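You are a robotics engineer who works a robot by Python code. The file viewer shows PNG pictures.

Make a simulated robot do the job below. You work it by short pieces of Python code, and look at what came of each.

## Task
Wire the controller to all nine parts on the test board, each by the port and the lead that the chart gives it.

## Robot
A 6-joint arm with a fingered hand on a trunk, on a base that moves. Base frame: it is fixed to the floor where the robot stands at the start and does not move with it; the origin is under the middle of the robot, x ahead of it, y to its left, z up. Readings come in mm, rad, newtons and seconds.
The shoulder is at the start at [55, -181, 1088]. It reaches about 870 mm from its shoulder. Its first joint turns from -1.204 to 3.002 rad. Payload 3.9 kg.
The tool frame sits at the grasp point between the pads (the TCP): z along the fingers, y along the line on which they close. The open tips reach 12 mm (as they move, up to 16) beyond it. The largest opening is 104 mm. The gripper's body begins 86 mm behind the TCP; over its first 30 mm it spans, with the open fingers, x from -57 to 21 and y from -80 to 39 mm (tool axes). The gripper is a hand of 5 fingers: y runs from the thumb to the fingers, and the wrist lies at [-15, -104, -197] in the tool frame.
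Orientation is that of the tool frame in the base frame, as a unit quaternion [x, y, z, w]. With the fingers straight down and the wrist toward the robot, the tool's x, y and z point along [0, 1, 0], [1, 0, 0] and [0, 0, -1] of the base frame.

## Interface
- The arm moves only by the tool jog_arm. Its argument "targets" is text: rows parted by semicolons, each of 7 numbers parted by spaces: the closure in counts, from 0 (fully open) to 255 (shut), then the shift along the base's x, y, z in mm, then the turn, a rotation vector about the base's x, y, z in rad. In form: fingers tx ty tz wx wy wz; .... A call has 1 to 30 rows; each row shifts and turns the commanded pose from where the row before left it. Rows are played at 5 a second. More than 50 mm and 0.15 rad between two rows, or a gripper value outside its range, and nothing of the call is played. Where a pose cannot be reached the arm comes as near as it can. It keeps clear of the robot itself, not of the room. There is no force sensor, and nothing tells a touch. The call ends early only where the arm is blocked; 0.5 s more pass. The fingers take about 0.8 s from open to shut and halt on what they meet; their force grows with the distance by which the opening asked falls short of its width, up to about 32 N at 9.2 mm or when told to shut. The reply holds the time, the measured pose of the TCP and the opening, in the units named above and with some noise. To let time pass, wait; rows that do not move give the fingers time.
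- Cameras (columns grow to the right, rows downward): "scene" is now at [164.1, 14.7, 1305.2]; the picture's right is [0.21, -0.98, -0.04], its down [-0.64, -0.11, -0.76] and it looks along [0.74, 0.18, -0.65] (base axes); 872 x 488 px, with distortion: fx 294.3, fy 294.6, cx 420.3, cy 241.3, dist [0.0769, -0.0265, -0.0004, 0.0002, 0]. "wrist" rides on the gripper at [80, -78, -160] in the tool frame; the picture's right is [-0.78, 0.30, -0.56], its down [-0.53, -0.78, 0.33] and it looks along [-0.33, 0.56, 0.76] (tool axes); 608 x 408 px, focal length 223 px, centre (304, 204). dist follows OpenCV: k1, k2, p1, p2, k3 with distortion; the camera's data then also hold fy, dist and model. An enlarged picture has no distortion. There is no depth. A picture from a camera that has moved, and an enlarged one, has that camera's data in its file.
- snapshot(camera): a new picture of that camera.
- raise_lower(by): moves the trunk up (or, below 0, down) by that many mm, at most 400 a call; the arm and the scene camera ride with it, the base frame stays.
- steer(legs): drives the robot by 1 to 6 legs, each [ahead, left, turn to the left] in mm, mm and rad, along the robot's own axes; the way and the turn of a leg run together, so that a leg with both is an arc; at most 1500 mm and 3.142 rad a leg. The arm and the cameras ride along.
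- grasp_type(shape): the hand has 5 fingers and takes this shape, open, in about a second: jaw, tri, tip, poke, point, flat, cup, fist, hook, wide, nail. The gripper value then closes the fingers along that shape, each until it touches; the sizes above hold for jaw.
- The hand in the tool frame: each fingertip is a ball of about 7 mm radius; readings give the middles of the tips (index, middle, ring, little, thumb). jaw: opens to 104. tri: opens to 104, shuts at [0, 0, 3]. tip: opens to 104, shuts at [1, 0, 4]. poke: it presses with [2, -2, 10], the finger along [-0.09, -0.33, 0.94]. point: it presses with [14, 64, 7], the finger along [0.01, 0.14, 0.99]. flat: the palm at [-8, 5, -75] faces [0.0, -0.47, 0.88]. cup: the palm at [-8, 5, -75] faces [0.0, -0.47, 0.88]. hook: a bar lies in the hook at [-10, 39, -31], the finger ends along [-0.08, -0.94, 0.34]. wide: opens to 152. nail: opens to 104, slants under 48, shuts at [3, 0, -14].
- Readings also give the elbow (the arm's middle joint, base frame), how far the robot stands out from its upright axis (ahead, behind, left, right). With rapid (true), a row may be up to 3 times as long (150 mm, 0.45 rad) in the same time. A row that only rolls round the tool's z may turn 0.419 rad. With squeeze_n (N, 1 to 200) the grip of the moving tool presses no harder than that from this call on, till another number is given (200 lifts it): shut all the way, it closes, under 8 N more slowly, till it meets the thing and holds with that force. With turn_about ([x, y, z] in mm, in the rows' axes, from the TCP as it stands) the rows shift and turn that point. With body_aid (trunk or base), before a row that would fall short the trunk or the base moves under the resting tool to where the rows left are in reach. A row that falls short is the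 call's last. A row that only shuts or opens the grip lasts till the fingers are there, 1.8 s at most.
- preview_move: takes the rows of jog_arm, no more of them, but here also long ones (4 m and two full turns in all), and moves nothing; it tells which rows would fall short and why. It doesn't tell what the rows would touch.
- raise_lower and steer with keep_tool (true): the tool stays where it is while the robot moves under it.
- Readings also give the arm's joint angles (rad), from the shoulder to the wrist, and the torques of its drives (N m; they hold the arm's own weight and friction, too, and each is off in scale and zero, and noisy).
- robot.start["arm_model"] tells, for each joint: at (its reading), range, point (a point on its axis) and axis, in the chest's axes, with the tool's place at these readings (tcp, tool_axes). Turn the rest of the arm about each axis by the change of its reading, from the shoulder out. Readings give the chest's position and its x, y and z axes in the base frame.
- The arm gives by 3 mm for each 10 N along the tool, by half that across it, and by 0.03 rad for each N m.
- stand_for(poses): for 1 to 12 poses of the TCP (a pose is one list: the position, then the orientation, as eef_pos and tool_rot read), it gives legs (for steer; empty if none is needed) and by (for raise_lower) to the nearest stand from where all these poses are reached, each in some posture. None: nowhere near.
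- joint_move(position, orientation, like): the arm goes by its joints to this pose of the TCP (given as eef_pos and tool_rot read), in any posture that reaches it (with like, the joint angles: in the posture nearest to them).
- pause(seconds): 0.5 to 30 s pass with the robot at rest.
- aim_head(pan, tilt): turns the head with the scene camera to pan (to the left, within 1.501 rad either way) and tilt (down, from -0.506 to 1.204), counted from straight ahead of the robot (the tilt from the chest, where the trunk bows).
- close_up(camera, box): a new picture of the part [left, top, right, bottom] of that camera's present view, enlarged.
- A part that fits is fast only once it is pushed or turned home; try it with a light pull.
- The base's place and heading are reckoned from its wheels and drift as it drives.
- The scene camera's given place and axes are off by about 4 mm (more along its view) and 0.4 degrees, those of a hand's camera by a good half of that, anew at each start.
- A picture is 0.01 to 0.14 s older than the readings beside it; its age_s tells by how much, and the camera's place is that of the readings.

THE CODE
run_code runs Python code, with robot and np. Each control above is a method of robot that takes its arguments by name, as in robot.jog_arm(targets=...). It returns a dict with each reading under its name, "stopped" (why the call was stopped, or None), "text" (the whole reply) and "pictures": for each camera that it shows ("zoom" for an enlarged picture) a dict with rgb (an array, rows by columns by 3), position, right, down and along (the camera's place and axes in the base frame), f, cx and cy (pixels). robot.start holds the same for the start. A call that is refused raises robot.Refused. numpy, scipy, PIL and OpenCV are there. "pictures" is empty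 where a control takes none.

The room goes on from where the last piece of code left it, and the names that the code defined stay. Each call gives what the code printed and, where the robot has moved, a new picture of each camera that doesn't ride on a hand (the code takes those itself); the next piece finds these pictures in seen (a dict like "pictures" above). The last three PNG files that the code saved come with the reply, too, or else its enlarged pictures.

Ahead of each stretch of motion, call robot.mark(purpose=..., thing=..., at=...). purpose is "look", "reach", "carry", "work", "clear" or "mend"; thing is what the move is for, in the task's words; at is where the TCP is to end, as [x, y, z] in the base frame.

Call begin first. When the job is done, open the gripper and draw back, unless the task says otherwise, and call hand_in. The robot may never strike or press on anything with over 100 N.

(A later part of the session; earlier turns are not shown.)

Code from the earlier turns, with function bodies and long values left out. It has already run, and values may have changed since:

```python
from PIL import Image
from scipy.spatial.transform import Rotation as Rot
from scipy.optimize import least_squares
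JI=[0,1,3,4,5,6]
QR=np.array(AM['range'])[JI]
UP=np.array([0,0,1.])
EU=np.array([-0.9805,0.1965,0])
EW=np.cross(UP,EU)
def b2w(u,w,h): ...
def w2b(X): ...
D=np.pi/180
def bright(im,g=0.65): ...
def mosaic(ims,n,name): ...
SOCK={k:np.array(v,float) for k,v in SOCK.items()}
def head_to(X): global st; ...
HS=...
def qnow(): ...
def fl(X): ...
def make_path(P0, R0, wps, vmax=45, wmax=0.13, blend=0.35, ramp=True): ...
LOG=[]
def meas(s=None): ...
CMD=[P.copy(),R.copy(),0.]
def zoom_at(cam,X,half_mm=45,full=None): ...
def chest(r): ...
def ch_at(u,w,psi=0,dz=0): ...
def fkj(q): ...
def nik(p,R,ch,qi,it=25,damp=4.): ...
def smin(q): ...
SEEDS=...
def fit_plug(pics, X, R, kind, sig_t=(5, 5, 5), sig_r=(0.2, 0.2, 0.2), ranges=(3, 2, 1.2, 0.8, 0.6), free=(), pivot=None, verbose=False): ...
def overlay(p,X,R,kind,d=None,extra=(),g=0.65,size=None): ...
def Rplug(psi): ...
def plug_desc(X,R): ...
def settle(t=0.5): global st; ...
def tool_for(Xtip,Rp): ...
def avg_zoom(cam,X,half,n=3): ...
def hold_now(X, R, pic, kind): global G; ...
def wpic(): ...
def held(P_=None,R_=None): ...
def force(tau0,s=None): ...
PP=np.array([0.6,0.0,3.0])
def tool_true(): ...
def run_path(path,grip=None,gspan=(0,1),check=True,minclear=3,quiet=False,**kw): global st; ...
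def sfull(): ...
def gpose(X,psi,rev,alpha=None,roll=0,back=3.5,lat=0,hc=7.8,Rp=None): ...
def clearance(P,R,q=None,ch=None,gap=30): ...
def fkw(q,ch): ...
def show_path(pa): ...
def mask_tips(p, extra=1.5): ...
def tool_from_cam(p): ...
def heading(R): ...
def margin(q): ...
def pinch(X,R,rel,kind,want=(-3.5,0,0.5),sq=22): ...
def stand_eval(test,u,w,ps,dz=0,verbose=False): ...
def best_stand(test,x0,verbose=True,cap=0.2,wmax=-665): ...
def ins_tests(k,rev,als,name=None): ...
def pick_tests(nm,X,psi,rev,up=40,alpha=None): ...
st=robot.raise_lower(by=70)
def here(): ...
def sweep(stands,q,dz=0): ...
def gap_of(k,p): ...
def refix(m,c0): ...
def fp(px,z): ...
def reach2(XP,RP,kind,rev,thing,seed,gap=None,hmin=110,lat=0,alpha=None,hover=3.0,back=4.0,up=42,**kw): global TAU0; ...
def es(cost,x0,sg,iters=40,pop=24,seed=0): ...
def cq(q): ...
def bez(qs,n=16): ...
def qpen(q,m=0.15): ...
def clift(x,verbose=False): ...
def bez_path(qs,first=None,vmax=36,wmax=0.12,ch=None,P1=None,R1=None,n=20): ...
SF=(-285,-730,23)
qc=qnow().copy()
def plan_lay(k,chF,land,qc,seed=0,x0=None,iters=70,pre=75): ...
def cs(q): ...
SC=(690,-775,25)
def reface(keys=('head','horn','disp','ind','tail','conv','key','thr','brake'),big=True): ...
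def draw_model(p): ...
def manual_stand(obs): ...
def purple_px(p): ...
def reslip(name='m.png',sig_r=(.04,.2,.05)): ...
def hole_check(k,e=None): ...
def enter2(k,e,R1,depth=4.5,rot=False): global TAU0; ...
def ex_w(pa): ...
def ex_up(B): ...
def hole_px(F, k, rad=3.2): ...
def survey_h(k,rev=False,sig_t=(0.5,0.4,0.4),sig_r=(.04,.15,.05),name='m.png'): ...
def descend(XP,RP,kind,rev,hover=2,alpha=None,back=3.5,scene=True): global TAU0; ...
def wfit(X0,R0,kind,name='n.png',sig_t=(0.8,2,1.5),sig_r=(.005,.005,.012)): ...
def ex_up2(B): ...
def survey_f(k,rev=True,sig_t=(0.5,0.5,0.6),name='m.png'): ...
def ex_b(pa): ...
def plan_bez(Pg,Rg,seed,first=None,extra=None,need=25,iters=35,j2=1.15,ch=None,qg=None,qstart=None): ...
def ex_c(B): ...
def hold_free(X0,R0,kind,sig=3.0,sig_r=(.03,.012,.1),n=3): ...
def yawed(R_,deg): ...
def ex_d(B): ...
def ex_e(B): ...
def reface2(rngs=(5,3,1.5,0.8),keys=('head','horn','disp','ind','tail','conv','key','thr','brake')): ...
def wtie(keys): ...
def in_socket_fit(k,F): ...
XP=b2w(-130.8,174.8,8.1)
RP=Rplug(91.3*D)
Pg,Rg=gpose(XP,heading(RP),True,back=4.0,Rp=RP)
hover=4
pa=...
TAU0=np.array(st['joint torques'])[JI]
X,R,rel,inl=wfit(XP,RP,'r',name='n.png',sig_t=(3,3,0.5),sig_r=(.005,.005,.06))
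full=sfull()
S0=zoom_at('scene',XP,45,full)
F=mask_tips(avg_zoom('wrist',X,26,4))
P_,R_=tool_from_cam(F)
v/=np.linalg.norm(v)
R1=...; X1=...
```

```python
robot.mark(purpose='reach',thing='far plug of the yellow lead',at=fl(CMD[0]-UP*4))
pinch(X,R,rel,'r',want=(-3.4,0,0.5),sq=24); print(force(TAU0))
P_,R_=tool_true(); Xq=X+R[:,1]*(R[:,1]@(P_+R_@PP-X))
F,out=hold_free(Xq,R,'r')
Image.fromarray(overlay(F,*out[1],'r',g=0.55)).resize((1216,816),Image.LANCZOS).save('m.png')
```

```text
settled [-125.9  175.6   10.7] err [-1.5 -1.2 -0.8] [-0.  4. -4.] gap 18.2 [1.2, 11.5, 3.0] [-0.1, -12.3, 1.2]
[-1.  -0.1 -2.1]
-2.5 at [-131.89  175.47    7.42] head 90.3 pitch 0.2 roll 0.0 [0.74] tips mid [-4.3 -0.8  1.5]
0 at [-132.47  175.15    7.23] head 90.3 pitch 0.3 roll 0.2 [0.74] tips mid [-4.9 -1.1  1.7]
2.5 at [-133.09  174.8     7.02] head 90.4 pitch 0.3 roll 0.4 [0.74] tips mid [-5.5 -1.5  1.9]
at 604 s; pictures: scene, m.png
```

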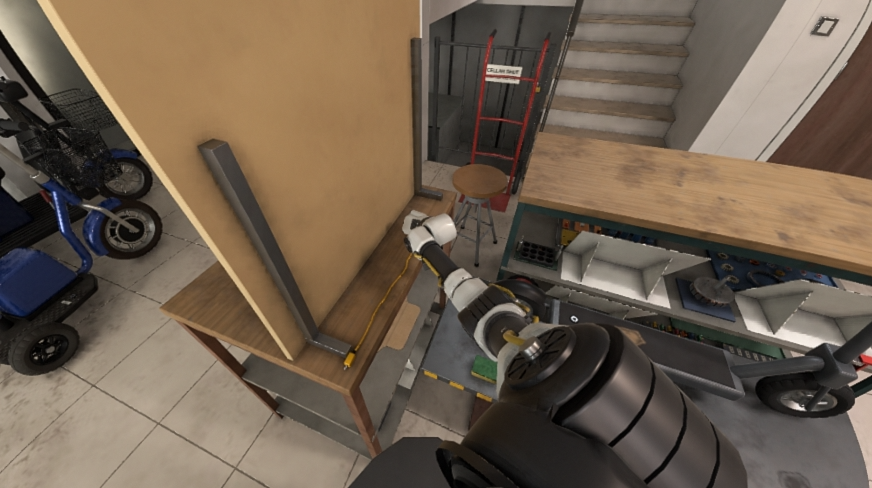

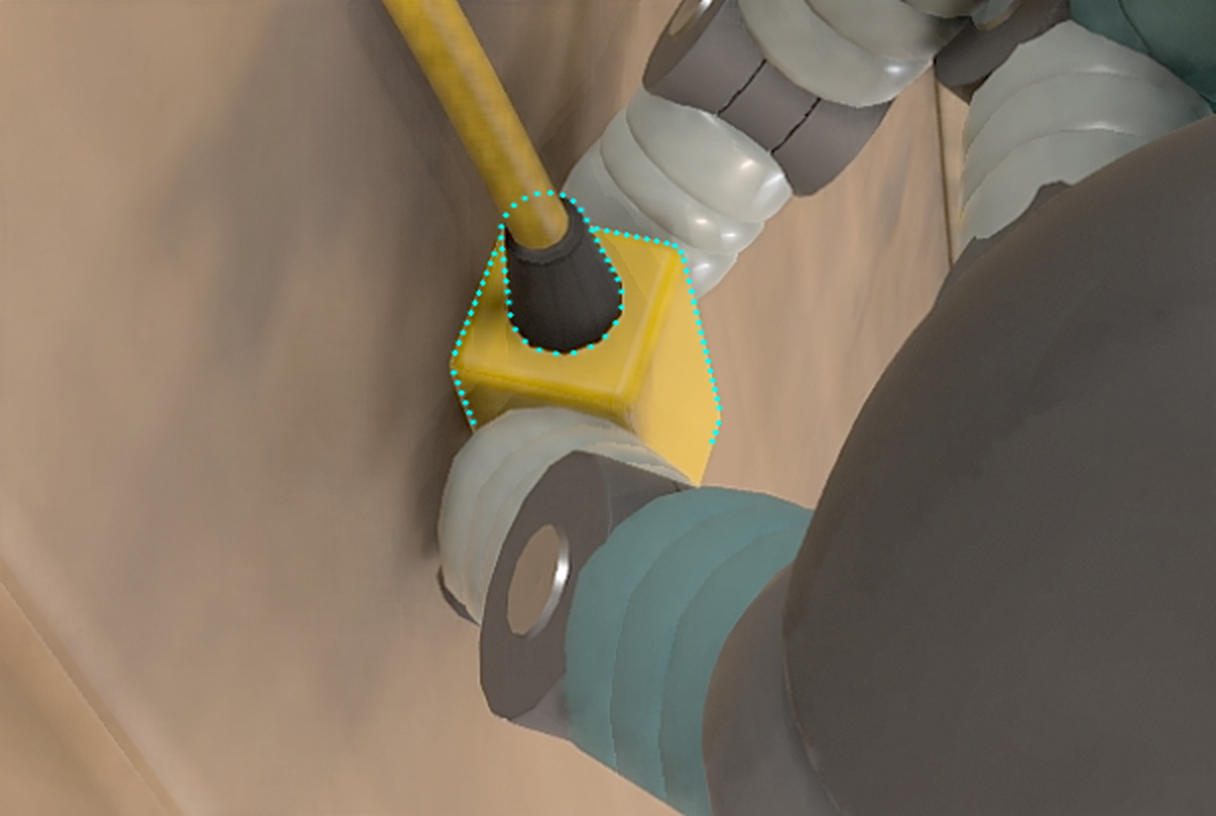

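```python
gaps=[(s['time_s'],s['finger_gap']) for s in LOG if 'finger_gap' in s]
last=None
for t,g in gaps:
    if g<22 and (last is None or abs(g-last)>1.0): print((t,g),end=' ')
    last=g
P_,R_=tool_from_cam(F); X1,R1=out[0]; v=X1-F['position']; v/=np.linalg.norm(v)
mid=P_+R_@((np.array(st['fingertips'][0])+np.array(st['fingertips'][4]))/2)
lam=(R1[:,1]@(mid-X1))/(R1[:,1]@v); X1=X1+v*lam; print('lam',lam)
X1,R1,inf=fit_plug([F],X1,R1,'r',sig_t=(2.5,0.25,1.5),sig_r=(.03,.03,.05),ranges=(1.5,1,.7,.5,.4,.3))
hold_now(X1,R1,F,'r'); print(plug_desc(X1,R1),inf['inl'],(G['R'].T@(PP-G['X'])).round(1),G)
COL='yellow'
```

```text
(40.9, 16.0) (66.1, 18.5) (66.6, 17.4) (88.0, 17.4) (92.5, 18.0) (95.1, 16.5) (96.5, 15.4) (99.9, 17.3) (114.2, 15.6) (114.7, 13.5) (118.0, 12.1) (139.8, 19.3) (145.9, 17.3) (157.7, 19.4) (160.5, 21.7) (162.6, 20.4) (168.3, 17.0) (178.8, 4.5) (197.7, 18.3) (217.9, 17.0) (218.5, 14.5) (225.9, 12.1) (239.9, 18.7) (256.8, 16.2) (274.3, 19.3) (294.4, 17.3) (315.3, 17.5) (322.8, 15.6) (338.1, 19.3) (345.6, 15.8) (367.2, 14.1) (407.4, 16.3) (433.9, 14.9) (458.9, 11.8) (464.0, 9.3) (480.1, 15.1) (485.3, 11.9) (494.8, 11.0) (513.7, 16.3) (518.9, 12.7) (521.6, 11.3) (536.0, 17.2) (541.6, 14.4) (545.7, 10.6) (569.9, 13.8) (603.7, 18.4) lam -1.991110184158153
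at [-130.62  176.27    7.86] head 89.9 pitch 0.2 roll -0.3 [0.75] [-2.4  0.4  0.4] {'X': array([-0.728, -0.406,  5.02 ]), 'R': array([[-0.685, -0.009, -0.728],
       [-0.018,  1.   ,  0.005],
       [ 0.728,  0.017, -0.685]]), 'kind': 'r'}
at 604 s; pictures: none, as the robot has not moved
```

```python
def T_rev(k,pre=60):
    Pt,Rt=tool_for(b2w(*SOCK[k])+EW*14,Rplug(0)); return {k+'in':((Pt,Rt),'Ri'),k+'pre':((Pt-EW*(pre+14)+UP*10,Rt),'Ri')}
print('SF',SF,'SC',SC,'qc',np.round(qc,2))
t=T_rev('p2'); x=best_stand(t,(-180,-780,27,0))
t=T_rev('head',45); x=best_stand(t,(-420,-780,27,0))
t={**T_rev('p2'),**pick_tests('n',b2w(-310,-270,8),100*D,False)}; x=best_stand(t,(-200,-760,27,0))
t={**ins_tests('head',False,(40,35)),**pick_tests('n',b2w(-310,-270,8),100*D,False)}; x=best_stand(t,(-365,-735,23,0))
t={**T_rev('p2'),**pick_tests('r',b2w(-200,-275,8),-100*D,True)}; x=best_stand(t,(-250,-760,20,0))
t={**T_rev('head',45),**pick_tests('r',b2w(-200,-275,8),-100*D,True)}; x=best_stand(t,(-420,-760,20,0))
```

```text
SF (-285, -730, 23) SC (690, -775, 25) qc [ 0.59  1.    1.67  2.52 -0.72  1.08]
[-180. -780.   27.    0.]
{'p2in': 0.39, 'p2pre': 0.36}
[-420. -780.   27.    0.]
{'headin': 0.48, 'headpre': 0.39}
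[-240. -790.   27.    0.]
{'p2in': 0.29, 'p2pre': 0.22, 'n': 0.2, 'nup': 0.22}
[-365. -735.   23.    0.]
{'head/40': 0.34, 'head-45': 0.29, 'head/35': 0.35, 'n': 0.39, 'nup': 0.39}
[-350. -797.   25.  -32.]
{'p2in': 0.02, 'p2pre': 0.02, 'r': 0.02, 'rup': 0.02}
[-461. -761.   25.    0.]
{'headin': 0.45, 'headpre': 0.28, 'r': 0.21, 'rup': 0.22}
at 604 s; pictures: none, as the robot has not moved
```

```python
t={**T_rev('p2'),**pick_tests('n',b2w(-310,-270,8),100*D,False),**ins_tests('head',False,(40,35))}
for x0 in [(-280,-760,25,0),(-240,-720,35,0),(-320,-740,15,0),(-200,-700,45,-20)]: x=best_stand(t,x0)
t={**T_rev('p2'),**T_rev('head',45)}
for x0 in [(-330,-740,25,0),(-300,-700,35,0)]: x=best_stand(t,x0)
```

```text
[-355. -749.   17.  -14.]
{'p2in': 0.2, 'p2pre': 0.19, 'n': 0.24, 'nup': 0.26, 'head/40': 0.24, 'head-45': 0.18, 'head/35': 0.25}
[-336. -760.   20.    0.]
{'p2in': 0.2, 'p2pre': 0.2, 'n': 0.29, 'nup': 0.31, 'head/40': 0.26, 'head-45': 0.2, 'head/35': 0.2}
[-353. -741.   18.    0.]
{'p2in': 0.23, 'p2pre': 0.17, 'n': 0.3, 'nup': 0.32, 'head/40': 0.23, 'head-45': 0.17, 'head/35': 0.24}
[-337. -756.   18.  -17.]
{'p2in': 0.23, 'p2pre': 0.2, 'n': 0.2, 'nup': 0.21, 'head/40': 0.24, 'head-45': 0.18, 'head/35': 0.21}
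[-329. -744.   18.    0.]
{'p2in': 0.27, 'p2pre': 0.22, 'headin': 0.6, 'headpre': 0.55}
[-302. -704.   16.    0.]
{'p2in': 0.4, 'p2pre': 0.21, 'headin': 0.47, 'headpre': 0.37}
at 604 s; pictures: none, as the robot has not moved
```

```python
SF2=(-340,-752,19); chF=ch_at(SF2[0],SF2[1],SF2[2]*D,0)
axp,zp=G['R'][:,0],G['R'][:,2]
def plan_lay_r(k,chF,land,qref,wq=0.25,pre=75):
    Pt,Rt=tool_for(b2w(*SOCK[k])-EW*7,Rplug(0)); Pe=Pt-EW*pre+UP*18-EU*8
    qe=nik(Pe,Rt,chF,np.array(SEEDS['Ri']),80)[0]; E=w2b(Pe); L=np.array(land,float)
    def cost(x,verbose=False):
        Q=bez([x[:6],x[6:12],x[12:18],qe],14); F=[fkw(q,chF) for q in Q]; B=np.array([w2b(f[0]) for f in F]); tq=np.array([abs((f[1]@zp)[2]) for f in F]); el=np.array([(f[1]@axp)[2] for f in F]); c=0
        s=np.clip((L[2]-45-B[:,2])/(L[2]-45-E[2]),0,1); T_=np.c_[np.interp(s,[0,0.75,1],[L[0],E[0]-40,E[0]]),np.interp(s,[0,0.7,1],[L[1],-225,E[1]])]
        for i,q in enumerate(Q[:-1]):
            c+=0.3*qpen(q,0.12)+0.1*max(0,35-clearance(F[i][0],F[i][1],q,chF)[0][0])+max(0,np.linalg.norm(B[i,:2]-T_[i])-20)/60+0.15*tq[i]*B[i,2]/500+0.6*max(0,-el[i])
        c+=max(0,np.linalg.norm(B[0]-L)-8)/8+8*max(0,tq[0]-0.2)+wq*np.abs(x[:6]-qref).sum()+0.05*np.maximum(np.diff(B[:,2]),0).sum()
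        c+=np.linalg.norm(np.diff(B,axis=0),axis=1).sum()/80+0.4*np.abs(np.diff(Q,axis=0)).sum()
        if verbose: print(B.round().T,tq.round(2),el.round(2),Q[[0,5,10,-1]].round(2),[round(clearance(F[i][0],F[i][1],q,chF)[0][0]) for i,q in enumerate(Q)],[round(margin(q),2) for q in Q],[round(smin(q)) for q in Q],sep='\n')
        return c
    return cost,qe,(Pe,Rt)
qpick=qnow()
cost,qe,_=plan_lay_r('p2',chF,(-300,-278,550),qpick); print(qe.round(2))
# candidate start postures: TCP at the landing point, top face sideways
Lw=b2w(-300,-278,550); cands=[]
rng=np.random.default_rng(0)
for i in range(500):
    az=rng.uniform(0,2*np.pi); z_=np.cos(az)*EU+np.sin(az)*EW; el=rng.uniform(0.2,np.pi-0.2); x_=np.sin(el)*UP+np.cos(el)*np.cross(UP,z_)
    Rp_=np.stack([x_,np.cross(z_,x_),z_],1); Rt_=Rp_@G['R'].T
    for sd in (qe,np.array([0.5,0.9,1.7,2.0,-0.8,-1.0]),np.array([0.5,0.9,1.7,0.5,-0.8,-1.0])):
        q_,e_=nik(Lw-Rt_@G['X'],Rt_,chF,sd,25)
        if e_<1 and qpen(q_,0.15)<0.5: cands.append((np.abs(q_-qe).sum()+np.abs(q_-qpick).sum(),az/D,el/D,q_))
cands.sort(key=lambda c:c[0])
for c in cands[:25]: print(round(c[0],2),round(c[1]),round(c[2]),c[3].round(2),round(smin(c[3])))
print(len(cands),QR)
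```

```text
[ 0.02  1.13  1.67  1.64 -0.75 -1.66]
13.39 153 74 [ 0.69 -0.24  1.38 -2.57 -1.33 -0.8 ] 91
13.39 153 74 [ 0.69 -0.24  1.38 -2.57 -1.33 -0.8 ] 91
13.44 141 85 [ 0.77 -0.26  1.29 -2.5  -1.48 -1.07] 89
13.44 141 85 [ 0.77 -0.26  1.29 -2.5  -1.48 -1.07] 89
13.55 152 71 [ 0.72 -0.21  1.34 -2.59 -1.37 -0.77] 91
13.55 152 71 [ 0.72 -0.21  1.34 -2.59 -1.37 -0.77] 91
13.61 137 79 [ 0.8  -0.19  1.22 -2.55 -1.54 -1.02] 87
13.61 137 79 [ 0.8  -0.19  1.22 -2.55 -1.54 -1.02] 87
13.66 135 86 [ 0.81 -0.23  1.21 -2.5  -1.57 -1.12] 87
13.66 135 86 [ 0.81 -0.23  1.21 -2.5  -1.57 -1.12] 87
13.83 130 77 [ 0.84 -0.14  1.15 -2.58 -1.63 -1.05] 85
13.83 130 77 [ 0.84 -0.14  1.15 -2.58 -1.63 -1.05] 85
13.91 128 83 [ 0.86 -0.17  1.13 -2.53 -1.67 -1.15] 84
13.91 128 83 [ 0.86 -0.17  1.13 -2.53 -1.67 -1.15] 84
14.0 134 64 [ 0.84 -0.07  1.14 -2.68 -1.61 -0.86] 84
14.0 134 64 [ 0.84 -0.07  1.14 -2.68 -1.61 -0.86] 84
14.02 124 79 [ 0.88 -0.12  1.09 -2.58 -1.71 -1.14] 82
14.02 124 79 [ 0.88 -0.12  1.09 -2.58 -1.71 -1.14] 82
14.03 131 63 [ 0.86 -0.05  1.11 -2.69 -1.64 -0.89] 83
14.03 131 63 [ 0.86 -0.05  1.11 -2.69 -1.64 -0.89] 83
14.04 137 63 [ 0.83 -0.08  1.16 -2.68 -1.59 -0.82] 85
14.04 137 63 [ 0.83 -0.08  1.16 -2.68 -1.59 -0.82] 85
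14.04 137 63 [ 0.83 -0.08  1.16 -2.68 -1.58 -0.81] 85
14.04 137 63 [ 0.83 -0.08  1.16 -2.68 -1.58 -0.81] 85
14.18 155 58 [ 0.75 -0.14  1.29 -2.68 -1.42 -0.55] 89
36 [[-1.152  2.967]
 [-0.401  2.566]
 [ 0.035  2.513]
 [-2.862  2.862]
 [-2.007  2.007]
 [-3.002  3.002]]
at 604 s; pictures: none, as the robot has not moved
```

```python
SF2=(-255,-785,25); chF=ch_at(SF2[0],SF2[1],SF2[2]*D,0)
t={**T_rev('p2'),**pick_tests('n',b2w(-300,-275,8),100*D,False),**ins_tests('head',False,(40,35))}; stand_eval(t,*SF2,0,True)
cost,qe,_=plan_lay_r('p2',chF,(-300,-278,550),qpick); print(qe.round(2),qpick.round(2))
def solve3(qw,P,ch,q3=np.array([0.4,0.6,1.7])):
    s=least_squares(lambda a:fkw(np.r_[a,qw],ch)[0]-P,q3); return np.r_[s.x,qw],np.linalg.norm(s.fun)
cands=[]
for j4 in np.arange(-2.6,2.7,0.4):
  for j5 in (-0.45,-0.8,-1.2,-1.6):
    q3=np.array([0.4,0.6,1.7])
    for j6 in np.arange(-2.8,2.81,0.2):
        q_,e_=solve3(np.array([j4,j5,j6]),Lw,chF,q3)
        if e_>1: continue
        q3=q_[:3]; Rt_=fkw(q_,chF)[1]; tq=(Rt_@zp)[2]; el=(Rt_@axp)[2]
        if abs(tq)<0.3 and el>-0.3 and margin(q_)>0.1: cands.append((np.abs(q_-qe).sum()+np.abs(q_-qpick).sum(),tq,el,q_))
cands.sort(key=lambda c:c[0])
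for c in cands[:40]: print(round(c[0],2),round(c[1],2),round(c[2],2),c[3].round(2),round(smin(c[3])))
```

```text
{'p2in': 0.28, 'p2pre': 0.25, 'n': 0.23, 'nup': 0.25, 'head/40': -1.0, 'head-45': 0.21, 'head/35': -1.0}
[ 0.05  1.02  1.74  1.34 -0.75 -1.41] [ 0.43  0.53  0.96  0.38 -0.48 -0.94]
6.58 0.3 -0.01 [ 0.42  0.76  2.39  1.   -0.45  0.  ] 48
6.65 0.14 -0.05 [ 0.66  0.83  1.85  2.6  -0.8  -1.  ] 70
6.69 0.29 0.09 [ 0.66  0.86  1.87  2.6  -0.8  -1.2 ] 67
6.74 0.08 -0.08 [ 0.53  0.98  2.04  2.6  -0.45 -1.  ] 34
6.78 0.23 0.05 [ 0.53  1.01  2.07  2.6  -0.45 -1.2 ] 33
6.83 0.18 -0.18 [ 0.55  1.    2.13  2.2  -0.45 -0.6 ] 29
6.87 -0.02 -0.16 [ 0.66  0.81  1.82  2.6  -0.8  -0.8 ] 73
6.95 0.18 -0.15 [ 0.43  0.77  2.37  1.   -0.45  0.2 ] 48
6.96 -0.08 -0.19 [ 0.53  0.94  2.02  2.6  -0.45 -0.8 ] 36
6.98 0.19 -0.27 [ 0.54  0.99  2.22  1.8  -0.45 -0.2 ] 29
7.22 -0.19 -0.25 [ 0.65  0.78  1.8   2.6  -0.8  -0.6 ] 76
7.31 -0.26 -0.28 [ 0.52  0.91  2.01  2.6  -0.45 -0.6 ] 38
7.32 0.03 -0.28 [ 0.43  0.76  2.36  1.   -0.45  0.4 ] 48
7.58 0.22 0.01 [ 0.83  0.67  1.58  2.6  -1.2  -1.  ] 81
7.64 0.22 0.92 [ 0.43  1.07  2.36  1.8  -0.45 -2.4 ] 24
7.82 -0.25 0.56 [ 0.5   0.96  2.41  1.4  -0.8  -2.8 ] 42
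7.85 0.07 -0.11 [ 0.83  0.64  1.55  2.6  -1.2  -0.8 ] 81
7.86 0.28 0.8 [ 0.6   1.04  2.31  1.8  -0.8  -2.4 ] 42
7.86 0.25 0.66 [ 0.72  0.84  2.41  1.4  -1.2  -2.2 ] 44
8.0 0.08 0.9 [ 0.41  1.05  2.36  1.8  -0.45 -2.6 ] 24
8.23 0.13 0.75 [ 0.58  1.04  2.3   1.8  -0.8  -2.6 ] 43
8.23 0.1 0.59 [ 0.7   0.85  2.4   1.4  -1.2  -2.4 ] 44
8.24 -0.1 -0.21 [ 0.83  0.62  1.53  2.6  -1.2  -0.6 ] 82
8.34 -0.06 0.86 [ 0.4   1.03  2.35  1.8  -0.45 -2.8 ] 24
8.58 -0.02 0.69 [ 0.57  1.04  2.3   1.8  -0.8  -2.8 ] 44
8.6 -0.05 0.49 [ 0.69  0.86  2.4   1.4  -1.2  -2.6 ] 45
8.63 -0.26 -0.28 [ 0.83  0.6   1.51  2.6  -1.2  -0.4 ] 82
8.8 0.28 0.94 [ 0.46  1.11  2.28  2.2  -0.45 -2.6 ] 24
8.81 -0.29 0.31 [-0.06  2.23  2.41 -0.2  -0.45 -0.8 ] 33
8.92 0.3 0.5 [ 0.9   0.68  2.35  1.4  -1.6  -2.2 ] 51
8.96 -0.19 0.38 [ 0.69  0.87  2.39  1.4  -1.2  -2.8 ] 46
9.13 0.15 0.94 [ 0.45  1.09  2.27  2.2  -0.45 -2.8 ] 25
9.14 0.18 -0.08 [ 1.04  0.5   1.23  2.6  -1.6  -0.8 ] 75
9.14 0.2 0.86 [ 0.59  1.04  2.16  2.2  -0.8  -2.8 ] 51
9.2 0.19 0.6 [ 0.77  0.92  2.22  1.8  -1.2  -2.6 ] 57
9.29 -0.18 0.4 [-0.05  2.28  2.41 -0.2  -0.45 -0.6 ] 34
9.3 0.16 0.43 [ 0.89  0.69  2.35  1.4  -1.6  -2.4 ] 51
9.56 0.05 0.53 [ 0.76  0.93  2.21  1.8  -1.2  -2.8 ] 58
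9.57 0.3 0.95 [ 0.57  0.96  2.01  2.6  -0.8  -2.8 ] 63
9.58 0.02 -0.19 [ 1.04  0.48  1.2   2.6  -1.6  -0.6 ] 74
at 604 s; pictures: none, as the robot has not moved
```

```python
res={}
for nm,qs0 in (('b',np.array([0.62,1.0,2.25,1.9,-0.9,-2.55])),('a',np.array([0.66,0.83,1.85,2.6,-0.8,-1.0]))):
    cost,qe,_=plan_lay_r('p2',chF,(-300,-278,550),qpick,wq=0.1)
    x0=np.r_[qs0,qs0*2/3+qe/3,qs0/3+qe*2/3]
    c,x=es(cost,x0,np.tile([.06,.06,.08,.12,.1,.12],3),iters=70,pop=24); print(nm,round(c,2)); cost(x,True); res[nm]=x
```

```text
b 9.8
[[-296. -277. -249. -218. -189. -165. -145. -128. -115. -104.  -94.  -84.  -74.  -64.  -56.]
 [-277. -260. -248. -238. -231. -224. -217. -208. -198. -185. -170. -154. -138. -122. -108.]
 [ 543.  480.  427.  384.  348.  318.  291.  266.  243.  222.  202.  184.  169.  157.  150.]]
[0.19 0.38 0.51 0.59 0.65 0.68 0.71 0.73 0.75 0.78 0.81 0.85 0.91 0.97 1.  ]
[ 0.7   0.52  0.34  0.18  0.06 -0.03 -0.08 -0.11 -0.11 -0.09 -0.06 -0.01  0.03  0.05 -0.  ]
[[ 0.63  1.04  2.29  1.79 -0.92 -2.55]
 [ 0.49  1.04  2.09  1.63 -1.71 -2.46]
 [ 0.24  1.05  1.89  1.45 -1.45 -2.27]
 [ 0.05  1.02  1.74  1.34 -0.75 -1.41]]
[250, 237, 227, 217, 205, 192, 175, 161, 150, 141, 132, 111, 94, 81, 64]
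[np.float64(0.22), np.float64(0.27), np.float64(0.31), np.float64(0.35), np.float64(0.35), np.float64(0.29), np.float64(0.28), np.float64(0.3), np.float64(0.35), np.float64(0.44), np.float64(0.56), np.float64(0.66), np.float64(0.7), np.float64(0.74), np.float64(0.78)]
[46, 46, 45, 44, 44, 44, 44, 44, 45, 46, 48, 50, 53, 58, 55]
a 10.54
[[-299. -291. -282. -269. -253. -231. -206. -180. -155. -134. -116. -103.  -92.  -79.  -56.]
 [-276. -267. -263. -258. -253. -246. -239. -230. -221. -211. -200. -185. -165. -139. -108.]
 [ 543.  521.  495.  463.  429.  394.  360.  329.  301.  274.  247.  220.  193.  168.  150.]]
[0.19 0.4  0.6  0.76 0.88 0.96 0.99 1.   0.98 0.96 0.95 0.95 0.96 0.99 1.  ]
[ 0.03  0.08  0.13  0.14  0.12  0.07  0.   -0.08 -0.16 -0.21 -0.24 -0.24 -0.2  -0.12 -0.  ]
[[ 0.62  0.86  1.87  2.65 -0.76 -1.17]
 [ 0.58  1.04  1.91  2.14 -1.31 -1.55]
 [ 0.4   1.03  1.89  1.61 -1.57 -1.58]
 [ 0.05  1.02  1.74  1.34 -0.75 -1.41]]
[210, 213, 216, 219, 221, 221, 211, 195, 178, 166, 158, 151, 125, 98, 64]
[np.float64(0.21), np.float64(0.3), np.float64(0.4), np.float64(0.5), np.float64(0.61), np.float64(0.61), np.float64(0.58), np.float64(0.49), np.float64(0.43), np.float64(0.41), np.float64(0.44), np.float64(0.53), np.float64(0.68), np.float64(0.72), np.float64(0.78)]
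[66, 64, 63, 61, 58, 56, 54, 52, 50, 49, 49, 49, 51, 55, 55]
at 604 s; pictures: none, as the robot has not moved
```

```python
chB=chest(st); NP=np.array([343,185,8.])
first=[(CMD[0]+UP*10,CMD[1]),(CMD[0]+UP*40+EU*12,CMD[1])]
q1=nik(first[-1][0],first[-1][1],chB,qnow(),40)[0]; qcb=res['b'][:6]
def cost_lift(x,verbose=False):
    Q=bez([q1,x[:6],x[6:12],x[12:]],16); F=[fkw(q,chB) for q in Q]; B=np.array([w2b(f[0]) for f in F]); tq=np.array([abs((f[1]@zp)[2]) for f in F]); el=np.array([(f[1]@axp)[2] for f in F]); c=0
    for i,q in enumerate(Q):
        if i==0: continue
        c+=0.3*qpen(q,0.15)+0.1*max(0,45-clearance(F[i][0],F[i][1],q,chB)[0][0])+max(0,abs(B[i,1]-172)-18)/30+0.15*tq[i]*B[i,2]/500+0.6*max(0,-el[i])
        if B[i,2]<470: c+=max(0,np.linalg.norm(B[i]-NP)-478)/60
    c+=max(0,545-B[-1,2])/8+8*max(0,tq[-1]-0.2)+0.5*np.abs(x[12:]-qcb).sum()+0.05*np.maximum(-np.diff(B[:,2]),0).sum()+max(0,abs(B[-1,0]-290)-40)/30+max(0,165-B[-1,1])/10
    c+=np.linalg.norm(np.diff(B,axis=0),axis=1).sum()/80+0.4*np.abs(np.diff(Q,axis=0)).sum()
    if verbose: print(B.round().T,np.linalg.norm(B-NP,axis=1).round(),tq.round(2),el.round(2),Q[[0,5,10,-1]].round(2),[round(clearance(F[i][0],F[i][1],q,chB)[0][0]) for i,q in enumerate(Q)],[round(float(margin(q)),2) for q in Q],[round(smin(q)) for q in Q],sep='\n')
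    return c
x0=np.r_[q1*2/3+qcb/3,q1/3+qcb*2/3,qcb]
c,xl=es(cost_lift,x0,np.tile([.1,.1,.12,.2,.15,.2],3),iters=90,pop=28); print(c); cost_lift(xl,True)
```

```text
14.022100576364421
[[-112. -105.  -96.  -85.  -73.  -59.  -45.  -31.  -16.   -0.   16.   36.   59.   89.  129.  182.  251.]
 [ 177.  171.  168.  167.  167.  168.  169.  170.  171.  170.  167.  163.  158.  154.  153.  162.  186.]
 [  52.   73.   93.  112.  132.  154.  179.  207.  239.  275.  315.  361.  412.  470.  534.  602.  670.]]
[458. 453. 448. 441. 434. 429. 425. 424. 427. 435. 449. 469. 495. 528. 568. 615. 668.]
[1.   1.   0.99 0.99 0.97 0.95 0.92 0.89 0.86 0.83 0.79 0.76 0.71 0.64 0.54 0.39 0.2 ]
[ 0.    0.02  0.03  0.04  0.03  0.02  0.01 -0.   -0.01 -0.    0.02  0.06  0.13  0.22  0.32  0.43  0.51]
[[ 0.34  0.57  1.19  0.32 -0.61 -0.8 ]
 [ 0.36  0.69  1.59  0.55 -1.16 -1.2 ]
 [ 0.58  0.8   1.93  0.85 -1.73 -1.61]
 [ 1.26  0.94  2.28  1.59 -1.66 -2.07]]
[41, 62, 62, 58, 55, 54, 55, 57, 61, 63, 65, 68, 72, 75, 75, 84, 106]
[0.77, 0.78, 0.81, 0.83, 0.86, 0.85, 0.72, 0.59, 0.47, 0.36, 0.27, 0.2, 0.16, 0.15, 0.17, 0.24, 0.23]
[63, 69, 77, 84, 88, 82, 75, 68, 62, 56, 51, 47, 44, 42, 42, 42, 43]
at 604 s; pictures: none, as the robot has not moved
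```

```python
def mk_lift(qref):
  def cost_lift(x,verbose=False):
    Q=bez([q1,x[:6],x[6:12],x[12:]],16); F=[fkw(q,chB) for q in Q]; B=np.array([w2b(f[0]) for f in F]); tq=np.array([abs((f[1]@zp)[2]) for f in F]); el=np.array([(f[1]@axp)[2] for f in F]); c=0
    for i,q in enumerate(Q):
        if i==0: continue
        c+=0.3*qpen(q,0.13)+0.1*max(0,45-clearance(F[i][0],F[i][1],q,chB)[0][0])+max(0,abs(B[i,1]-165)-22)/30+0.15*tq[i]*B[i,2]/500+0.6*max(0,-el[i])
        if B[i,2]<470: c+=max(0,np.linalg.norm(B[i]-NP)-478)/200
    c+=max(0,abs(560-B[-1,2])-15)/8+8*max(0,tq[-1]-0.25)+0.5*np.abs(x[12:]-qref).sum()+0.05*np.maximum(-np.diff(B[:,2]),0).sum()+max(0,abs(B[-1,0]-240)-90)/60+max(0,150-B[-1,1])/10
    c+=np.linalg.norm(np.diff(B,axis=0),axis=1).sum()/80+0.4*np.abs(np.diff(Q,axis=0)).sum()
    if verbose: print(B.round().T,np.linalg.norm(B-NP,axis=1).round(),tq.round(2),el.round(2),Q[[0,5,10,-1]].round(2),[round(clearance(F[i][0],F[i][1],q,chB)[0][0]) for i,q in enumerate(Q)],[round(float(margin(q)),2) for q in Q],[round(smin(q)) for q in Q],sep='\n')
    return c
  return cost_lift
lifts={}
for nm,qr in (('b',res['b'][:6]),('a',res['a'][:6])):
    cl=mk_lift(qr); x0=np.r_[q1*2/3+qr/3,q1/3+qr*2/3,qr]
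    c,xl=es(cl,x0,np.tile([.1,.1,.12,.2,.15,.2],3),iters=90,pop=28); print(nm,c); cl(xl,True); lifts[nm]=xl
```

```text
b 11.460863446288592
[[-112. -110. -107. -103.  -98.  -91.  -82.  -72.  -59.  -46.  -32.  -16.   -1.   15.   32.   51.   73.]
 [ 177.  174.  173.  174.  175.  176.  177.  177.  176.  173.  169.  163.  157.  150.  145.  143.  150.]
 [  52.   58.   68.   80.   94.  110.  129.  150.  174.  202.  233.  268.  308.  355.  409.  473.  545.]]
[458. 456. 454. 452. 449. 446. 442. 438. 436. 435. 437. 444. 457. 478. 509. 550. 602.]
[1.   0.98 0.93 0.87 0.79 0.71 0.62 0.55 0.47 0.4  0.33 0.25 0.18 0.1  0.01 0.09 0.21]
[0.   0.13 0.22 0.28 0.3  0.3  0.29 0.28 0.26 0.25 0.25 0.26 0.3  0.37 0.46 0.57 0.69]
[[ 0.34  0.57  1.19  0.32 -0.61 -0.8 ]
 [ 0.25  0.59  1.47  0.28 -0.86 -1.64]
 [ 0.19  0.7   1.9   0.3  -1.2  -2.08]
 [ 0.44  0.69  2.26  0.11 -1.08 -2.24]]
[41, 45, 52, 60, 63, 67, 70, 73, 75, 76, 76, 74, 70, 66, 61, 58, 62]
[0.77, 0.75, 0.74, 0.73, 0.74, 0.74, 0.75, 0.76, 0.78, 0.7, 0.62, 0.54, 0.46, 0.39, 0.33, 0.28, 0.25]
[63, 66, 70, 74, 80, 84, 88, 87, 82, 76, 68, 61, 55, 49, 46, 43, 42]
a 12.432435829893642
[[-112. -108. -100.  -90.  -76.  -59.  -38.  -13.   13.   42.   72.  103.  134.  165.  197.  226.  251.]
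 [ 177.  170.  165.  160.  155.  151.  148.  146.  144.  143.  143.  143.  143.  143.  144.  146.  150.]
 [  52.   70.   87.  104.  121.  140.  161.  184.  211.  241.  273.  309.  347.  389.  435.  487.  545.]]
[458. 455. 451. 444. 435. 424. 412. 400. 389. 383. 382. 387. 401. 423. 454. 495. 546.]
[1.   1.   0.99 0.98 0.98 0.98 0.98 0.98 0.99 1.   1.   0.98 0.95 0.88 0.75 0.55 0.25]
[ 0.    0.02  0.02  0.01 -0.02 -0.04 -0.05 -0.06 -0.05 -0.03 -0.    0.03  0.04  0.04  0.   -0.07 -0.15]
[[ 0.34  0.57  1.19  0.32 -0.61 -0.8 ]
 [ 0.41  0.79  1.44  1.04 -1.11 -1.59]
 [ 0.53  1.    1.54  1.86 -1.47 -1.89]
 [ 0.74  0.98  1.66  2.72 -1.13 -0.95]]
[41, 58, 60, 56, 55, 53, 53, 55, 59, 63, 66, 68, 69, 70, 70, 68, 62]
[0.77, 0.8, 0.85, 0.9, 0.96, 0.89, 0.8, 0.71, 0.64, 0.58, 0.54, 0.52, 0.53, 0.53, 0.39, 0.26, 0.14]
[63, 69, 74, 77, 79, 76, 70, 65, 61, 58, 57, 57, 58, 59, 61, 64, 66]
at 604 s; pictures: none, as the robot has not moved
```

```python
xl=lifts['a']; qc=xl[12:]
def hang_clear(q,ch,L=470,out=45):
    P_,R_=fkw(q,ch); X=P_+R_@G['X']; Rp_=R_@G['R']; a=Rp_[:,0]; p=X-a*23; d=-a.copy(); pts=[]
    for s in range(0,int(L),5):
        d=d+(-UP-d*(d@-UP))*5/out*1.6; d/=np.linalg.norm(d); p=p+5*d; pts.append(p)
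    pts=np.array(pts); C=np.array([HS[n][0] for n in HS],float); r=np.array([HS[n][1] for n in HS],float); Xs=P_+C@R_.T; names=list(HS)
    J=ch[0]+fkj(q)[2]@ch[1].T; w5=J[4]-61.7*(ch[1]@fkj(q)[3][4]); Xs=np.vstack([Xs,[J[2]+(w5-J[2])*t for t in(0,.33,.66,1)],(J[1]+J[2])/2]); r=np.r_[r,58,50,45,48,62]; names+=['elbow','fore','fore','w5','upper']
    d=np.linalg.norm(pts[:,None]-Xs[None],axis=2).min(0)-r; o=np.argsort(d)[:3]
    return [(round(d[i]),names[i]) for i in o],w2b(pts[-1]).round(),(Rp_.T@UP).round(2)
for nm in 'ab':
    x=lifts[nm]; Q=bez([q1,x[:6],x[6:12],x[12:]],8)
    for q in Q[3:]: print(nm,hang_clear(q,chB,L=min(470,w2b(fkw(q,chB)[0])[2])))
sweep([here(),(765,260,100),(790,-200,55),(690,-775,25),(-290,-775,22)],qc)
for S_ in [(-290,-775,22),(-280,-780,23),(-290,-765,21),(-300,-760,20)]:
    c_=ch_at(S_[0],S_[1],S_[2]*D); print(S_,hang_clear(qc,c_)[1],w2b(fkw(qc,c_)[0]).round()); stand_eval(t,*S_,0,True)
```

```text
a ([(28, 'pip'), (30, 'mid'), (44, 'ring')], array([  1., 194.,  17.]), array([-0.05, -0.2 ,  0.98]))
a ([(28, 'pip'), (30, 'mid'), (44, 'ring')], array([ 37., 199.,  12.]), array([-0.05, -0.11,  0.99]))
a ([(28, 'pip'), (30, 'mid'), (44, 'ring')], array([ 83., 200.,  12.]), array([-0.  ,  0.06,  1.  ]))
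a ([(28, 'pip'), (30, 'mid'), (44, 'ring')], array([138., 200.,   9.]), array([0.04, 0.31, 0.95]))
a ([(28, 'pip'), (30, 'mid'), (44, 'ring')], array([198., 202.,  14.]), array([0.  , 0.66, 0.75]))
a ([(28, 'pip'), (30, 'mid'), (38, 'thb')], array([241., 212.,  98.]), array([-0.15,  0.96,  0.25]))
b ([(27, 'pip'), (29, 'mid'), (44, 'ring')], array([-51., 215.,   2.]), array([ 0.29, -0.72,  0.62]))
b ([(26, 'pip'), (29, 'mid'), (43, 'mcp1')], array([-37., 221.,   4.]), array([ 0.26, -0.84,  0.47]))
b ([(26, 'pip'), (29, 'mid'), (40, 'mcp1')], array([-18., 217.,   3.]), array([ 0.25, -0.91,  0.33]))
b ([(25, 'pip'), (29, 'mid'), (37, 'mcp1')], array([  5., 205.,   2.]), array([ 0.3 , -0.94,  0.18]))
b ([(24, 'pip'), (29, 'mid'), (32, 'mcp1')], array([ 31., 188.,  -2.]), array([ 0.46, -0.89,  0.01]))
b ([(25, 'pip'), (25, 'mcp1'), (29, 'mid')], array([ 63., 182.,  67.]), array([ 0.69, -0.69, -0.21]))
[765 260 100] base 75 table arm 65 ('lit', 'board') hand [234. 296. 547.] [281. 412. 547.]
[ 790 -200   55] base 89 table arm 132 ('wrist', 'scoot') hand [445. 351. 547.] [555. 250. 547.]
[ 690 -775   25] base 111 table arm 177 ('elbow', 'cab') hand [673. -19. 547.] [ 711. -268.  547.]
[-290 -775   22] base 135 table arm 199 ('wrist', 'up2') hand [ 198. -275.  547.] [-242. -270.  547.]
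(-290, -775, 22) [-192. -307.  100.] [-242. -270.  547.]
{'p2in': 0.25, 'p2pre': 0.25, 'n': 0.26, 'nup': 0.27, 'head/40': 0.02, 'head-45': 0.2, 'head/35': -0.26}
(-280, -780, 23) [-190. -310.  100.] [-241. -274.  547.]
{'p2in': 0.25, 'p2pre': 0.25, 'n': 0.26, 'nup': 0.27, 'head/40': -0.09, 'head-45': 0.2, 'head/35': -1.0}
(-290, -765, 21) [-184. -299.  100.] [-234. -261.  547.]
{'p2in': 0.29, 'p2pre': 0.26, 'n': 0.25, 'nup': 0.26, 'head/40': 0.1, 'head-45': 0.17, 'head/35': -0.07}
(-300, -760, 20) [-186. -296.  100.] [-235. -257.  547.]
{'p2in': 0.28, 'p2pre': 0.26, 'n': 0.25, 'nup': 0.26, 'head/40': 0.16, 'head-45': 0.16, 'head/35': 0.03}
at 604 s; pictures: none, as the robot has not moved
```

```python
qr=res['a'][:6]
def cl(x,verbose=False):
    Q=bez([q1,x[:6],x[6:12],x[12:]],16); F=[fkw(q,chB) for q in Q]; B=np.array([w2b(f[0]) for f in F]); tq=np.array([abs((f[1]@zp)[2]) for f in F]); el=np.array([(f[1]@axp)[2] for f in F]); c=0
    for i,q in enumerate(Q):
        if i==0: continue
        c+=0.3*qpen(q,0.15)+0.1*max(0,50-clearance(F[i][0],F[i][1],q,chB)[0][0])+max(0,abs(B[i,1]-155)-15)/30+0.15*tq[i]*B[i,2]/500+0.6*max(0,-el[i])
        d=np.linalg.norm(B[i]-NP)
        if B[i,2]<450: c+=max(0,d-470)/100+max(0,425-d)/100
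    c+=max(0,abs(530-B[-1,2])-8)/8+8*max(0,tq[-1]-0.3)+0.5*np.abs(x[12:]-qr).sum()+0.05*np.maximum(-np.diff(B[:,2]),0).sum()+max(0,abs(B[-1,0]-260)-40)/60+max(0,142-B[-1,1])/10
    c+=np.linalg.norm(np.diff(B,axis=0),axis=1).sum()/80+0.4*np.abs(np.diff(Q,axis=0)).sum()
    if verbose: print(B.round().T,np.linalg.norm(B-NP,axis=1).round(),tq.round(2),el.round(2),Q[[0,5,10,-1]].round(2),[round(clearance(F[i][0],F[i][1],q,chB)[0][0]) for i,q in enumerate(Q)],[round(float(margin(q)),2) for q in Q],[round(smin(q)) for q in Q],sep='\n')
    return c
c,xl=es(cl,lifts['a'],np.tile([.06,.06,.08,.15,.1,.15],3),iters=90,pop=28); print(c); cl(xl,True); qc=xl[12:]
wps=bez_path([q1,xl[:6],xl[6:12],qc],first=first,ch=chB,n=20)
pa=make_path(CMD[0],CMD[1],wps,vmax=28,wmax=0.1); show_path(pa); print(hang_clear(qc,chB))
```

```text
11.757599889475225
[[-112. -113. -113. -111. -106.  -98.  -86.  -70.  -51.  -28.   -2.   27.   60.   95.  135.  177.  220.]
 [ 177.  169.  165.  162.  160.  158.  156.  154.  152.  150.  148.  146.  144.  141.  140.  142.  148.]
 [  52.   61.   71.   83.   96.  113.  133.  158.  186.  219.  254.  292.  331.  373.  418.  467.  522.]]
[458. 459. 460. 460. 458. 454. 448. 440. 433. 428. 425. 426. 432. 443. 462. 490. 530.]
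[1.   1.   1.   0.99 0.99 0.99 0.99 1.   1.   1.   0.99 0.96 0.92 0.85 0.73 0.55 0.3 ]
[ 0.    0.03  0.04  0.03  0.02  0.   -0.01 -0.01 -0.    0.01  0.03  0.05  0.06  0.05  0.01 -0.04 -0.11]
[[ 0.34  0.57  1.19  0.32 -0.61 -0.8 ]
 [ 0.44  0.78  1.25  1.11 -0.97 -1.7 ]
 [ 0.58  1.    1.28  1.87 -1.41 -1.98]
 [ 0.76  0.94  1.51  2.71 -1.29 -1.05]]
[41, 50, 59, 62, 63, 62, 63, 65, 67, 68, 68, 67, 66, 66, 66, 66, 62]
[0.77, 0.8, 0.85, 0.9, 0.96, 1.03, 0.94, 0.84, 0.75, 0.67, 0.6, 0.55, 0.52, 0.52, 0.42, 0.29, 0.15]
[63, 64, 65, 66, 66, 66, 63, 59, 55, 53, 52, 52, 53, 56, 59, 64, 68]
ok True n 31 dq 0.16 margin 0.15 (29.46170596439149, 'pip', 'table') smin 49 j2max 1.04
[[-124. -113. -112. -108.  -98.  -78.  -51.  -20.   13.   47.   82.  118.  151.  182.  207.  220.]
 [ 177.  173.  165.  161.  158.  155.  152.  150.  147.  145.  142.  140.  140.  142.  146.  148.]
 [  22.   56.   72.   90.  113.  145.  185.  229.  273.  316.  357.  399.  437.  473.  506.  522.]
 [  46.   53.   35.   16.   -3.  -18.  -26.  -25.  -17.   -1.   20.   44.   68.   89.  106.  114.]
 [ 259.  264.  281.  300.  317.  330.  338.  340.  338.  333.  327.  320.  315.  311.  308.  306.]
 [  73.  107.  124.  147.  175.  206.  239.  270.  299.  327.  355.  383.  412.  440.  467.  479.]]
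([(28, 'pip'), (30, 'mid'), (39, 'thb')], array([211., 209.,  73.]), array([-0.11,  0.95,  0.3 ]))
at 604 s; pictures: none, as the robot has not moved
```

```python
pa=make_path(CMD[0],CMD[1],wps,vmax=30,wmax=0.106); print(len(pa))
robot.mark(purpose='carry',thing='yellow lead to the front of the board',at=fl(pa[-1][0]))
run_path(pa); settle(1.0)
head_to(b2w(220,190,250)); full=sfull()
reslip('n.png')
mosaic([bright(full['rgb'],0.8),wpic()['rgb']],2,'m.png')
```

```text
29
sim True 29 margin 0.15 dq 0.17 smin 49 clear 30 ('pip', 'table') q [ 0.76  0.94  1.51  2.71 -1.29 -1.05]
t 610.5 q [ 0.77  0.94  1.5   2.7  -1.3  -1.04]
settled [218.2 146.6 521.3] err [-1.8 -1.6 -0.7] [-6.  2.  6.] gap 10.4 [0.8, 10.5, 2.6] [-0.2, -11.3, 2.5]
slip [ 0.1 -0.2  0.3] [ 0.4 -3.   0.4] [0.18] at [220.83 144.44 520.66] head -171.4 pitch -5.5 roll 71.8
at 616 s; pictures: scene, n.png, m.png
```

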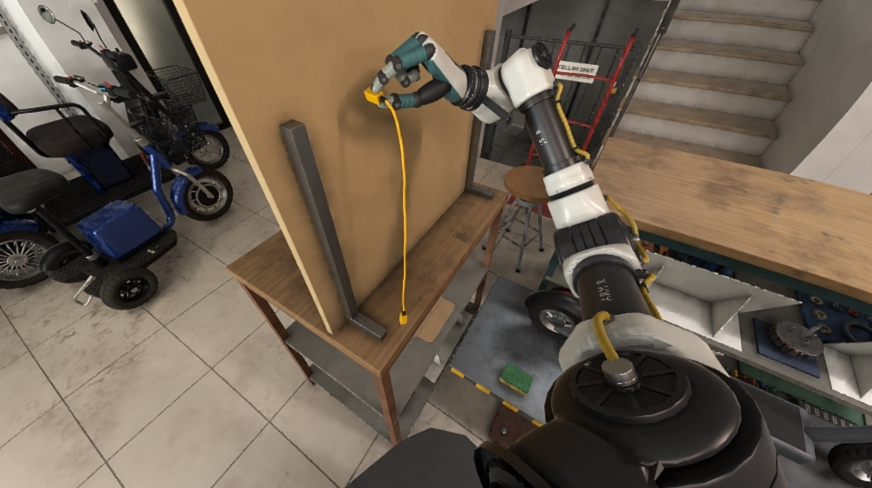

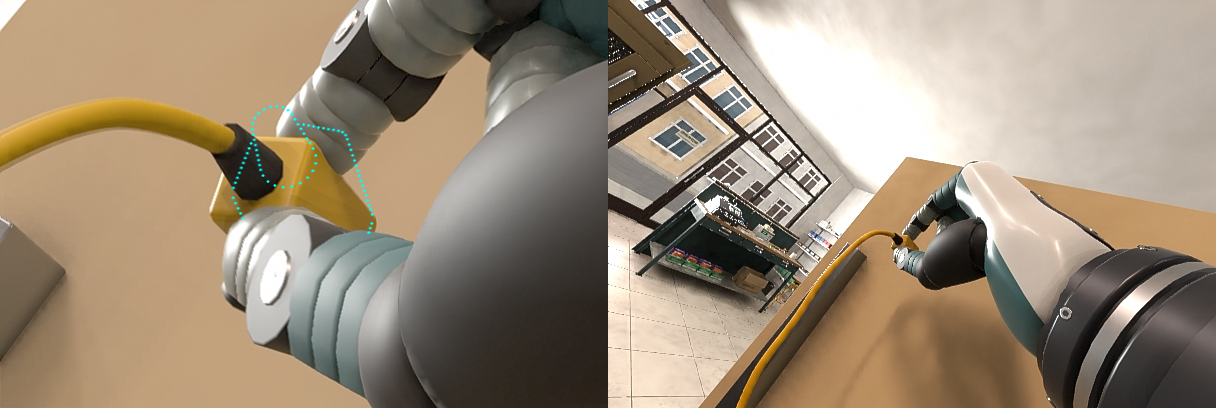

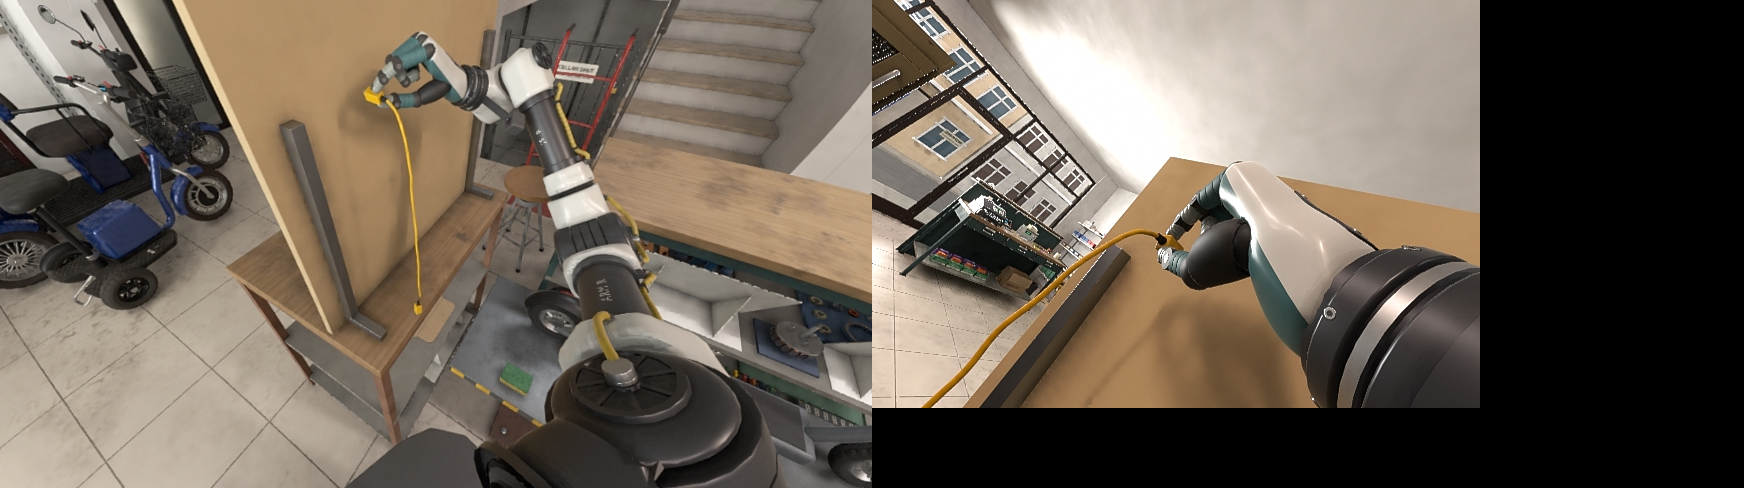

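```python
G0=dict(G)
X,R=held(); F=mask_tips(avg_zoom('wrist',X,30,3)); P_,R_=tool_from_cam(F); X,R=held(P_,R_); piv=P_+R_@PP
S0=zoom_at('scene',X,45)
best=None
for dp in (0,-10,-20,-30,-40,10):
    Rd=Rot.from_rotvec(R[:,1]*dp*D).as_matrix(); X1,R1,inf=fit_plug([F],piv+Rd@(X-piv),Rd@R,'r',sig_t=(2,.5,1.5),sig_r=(.08,.2,.08),ranges=(3,2.5,1.5,1,.7,.5,.4))
    rel=Rot.from_matrix(R.T@R1).as_rotvec()/D; print(dp,inf['inl'],rel.round(1),(R1.T@(piv-X1)).round(1))
    if best is None or inf['inl'][0]>best[0]: best=(inf['inl'][0],X1,R1)
_,X1,R1=best
mosaic([overlay(F,X1,R1,'r',g=0.7),overlay(S0,X1,R1,'r',g=0.7)],2,'m.png'); print(st['fingertips'])
```

```text
0 [0.18] [1.3 5.8 0.7] [-3.6  0.5 -0.2]
-10 [0.24] [  1.2 -24.5  -1.6] [-2.6  0.3  0.3]
-20 [0.25] [ -1.2 -25.2  -0.5] [-3.2  0.4  0.7]
-30 [0.66] [ -2.2 -30.4   5.4] [-4.9  1.4  3. ]
-40 [0.66] [ -2.2 -30.5   5.4] [-4.8  1.4  2.9]
10 [0.16] [0.5 8.5 1.5] [-3.1  0.5  0.6]
[[0.8, 10.5, 2.6], [-8.0, -2.3, -57.9], [-25.2, -3.4, -65.5], [-37.4, -4.7, -71.3], [-0.2, -11.3, 2.5]]
at 622 s; pictures: m.png
```

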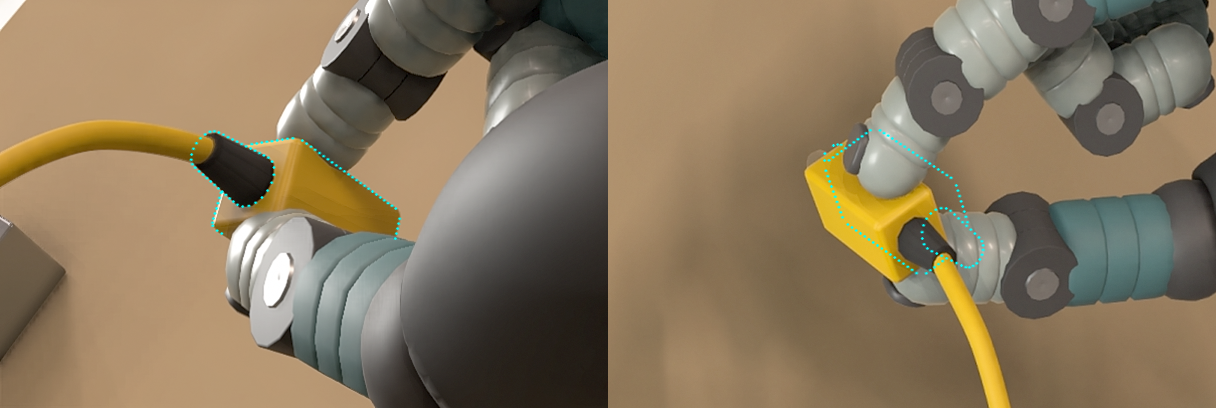

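```python
hold_now(X1,R1,F,'r'); Fa=F
F=mask_tips(avg_zoom('wrist',X1,30,2)); P_,R_=tool_from_cam(F); X,R=held(P_,R_); piv=P_+R_@PP
X1,R1,inf=fit_plug([F],X,R,'r',sig_t=(2,2,2),sig_r=(.08,.2,.08),ranges=(1.5,1,.7,.5,.4))
print(inf['inl'],(Rot.from_matrix(R.T@R1).as_rotvec()/D).round(1),(R1.T@(piv-X1)).round(1),'up in plug',(R1.T@UP).round(2))
mosaic([Fa['rgb'],F['rgb']],2,'m.png')
```

```text
[0.66] [ -3.7 -11.2  -0.1] [-5.8  0.1  3.6] up in plug [0.21 0.91 0.35]
at 627 s; pictures: m.png
```

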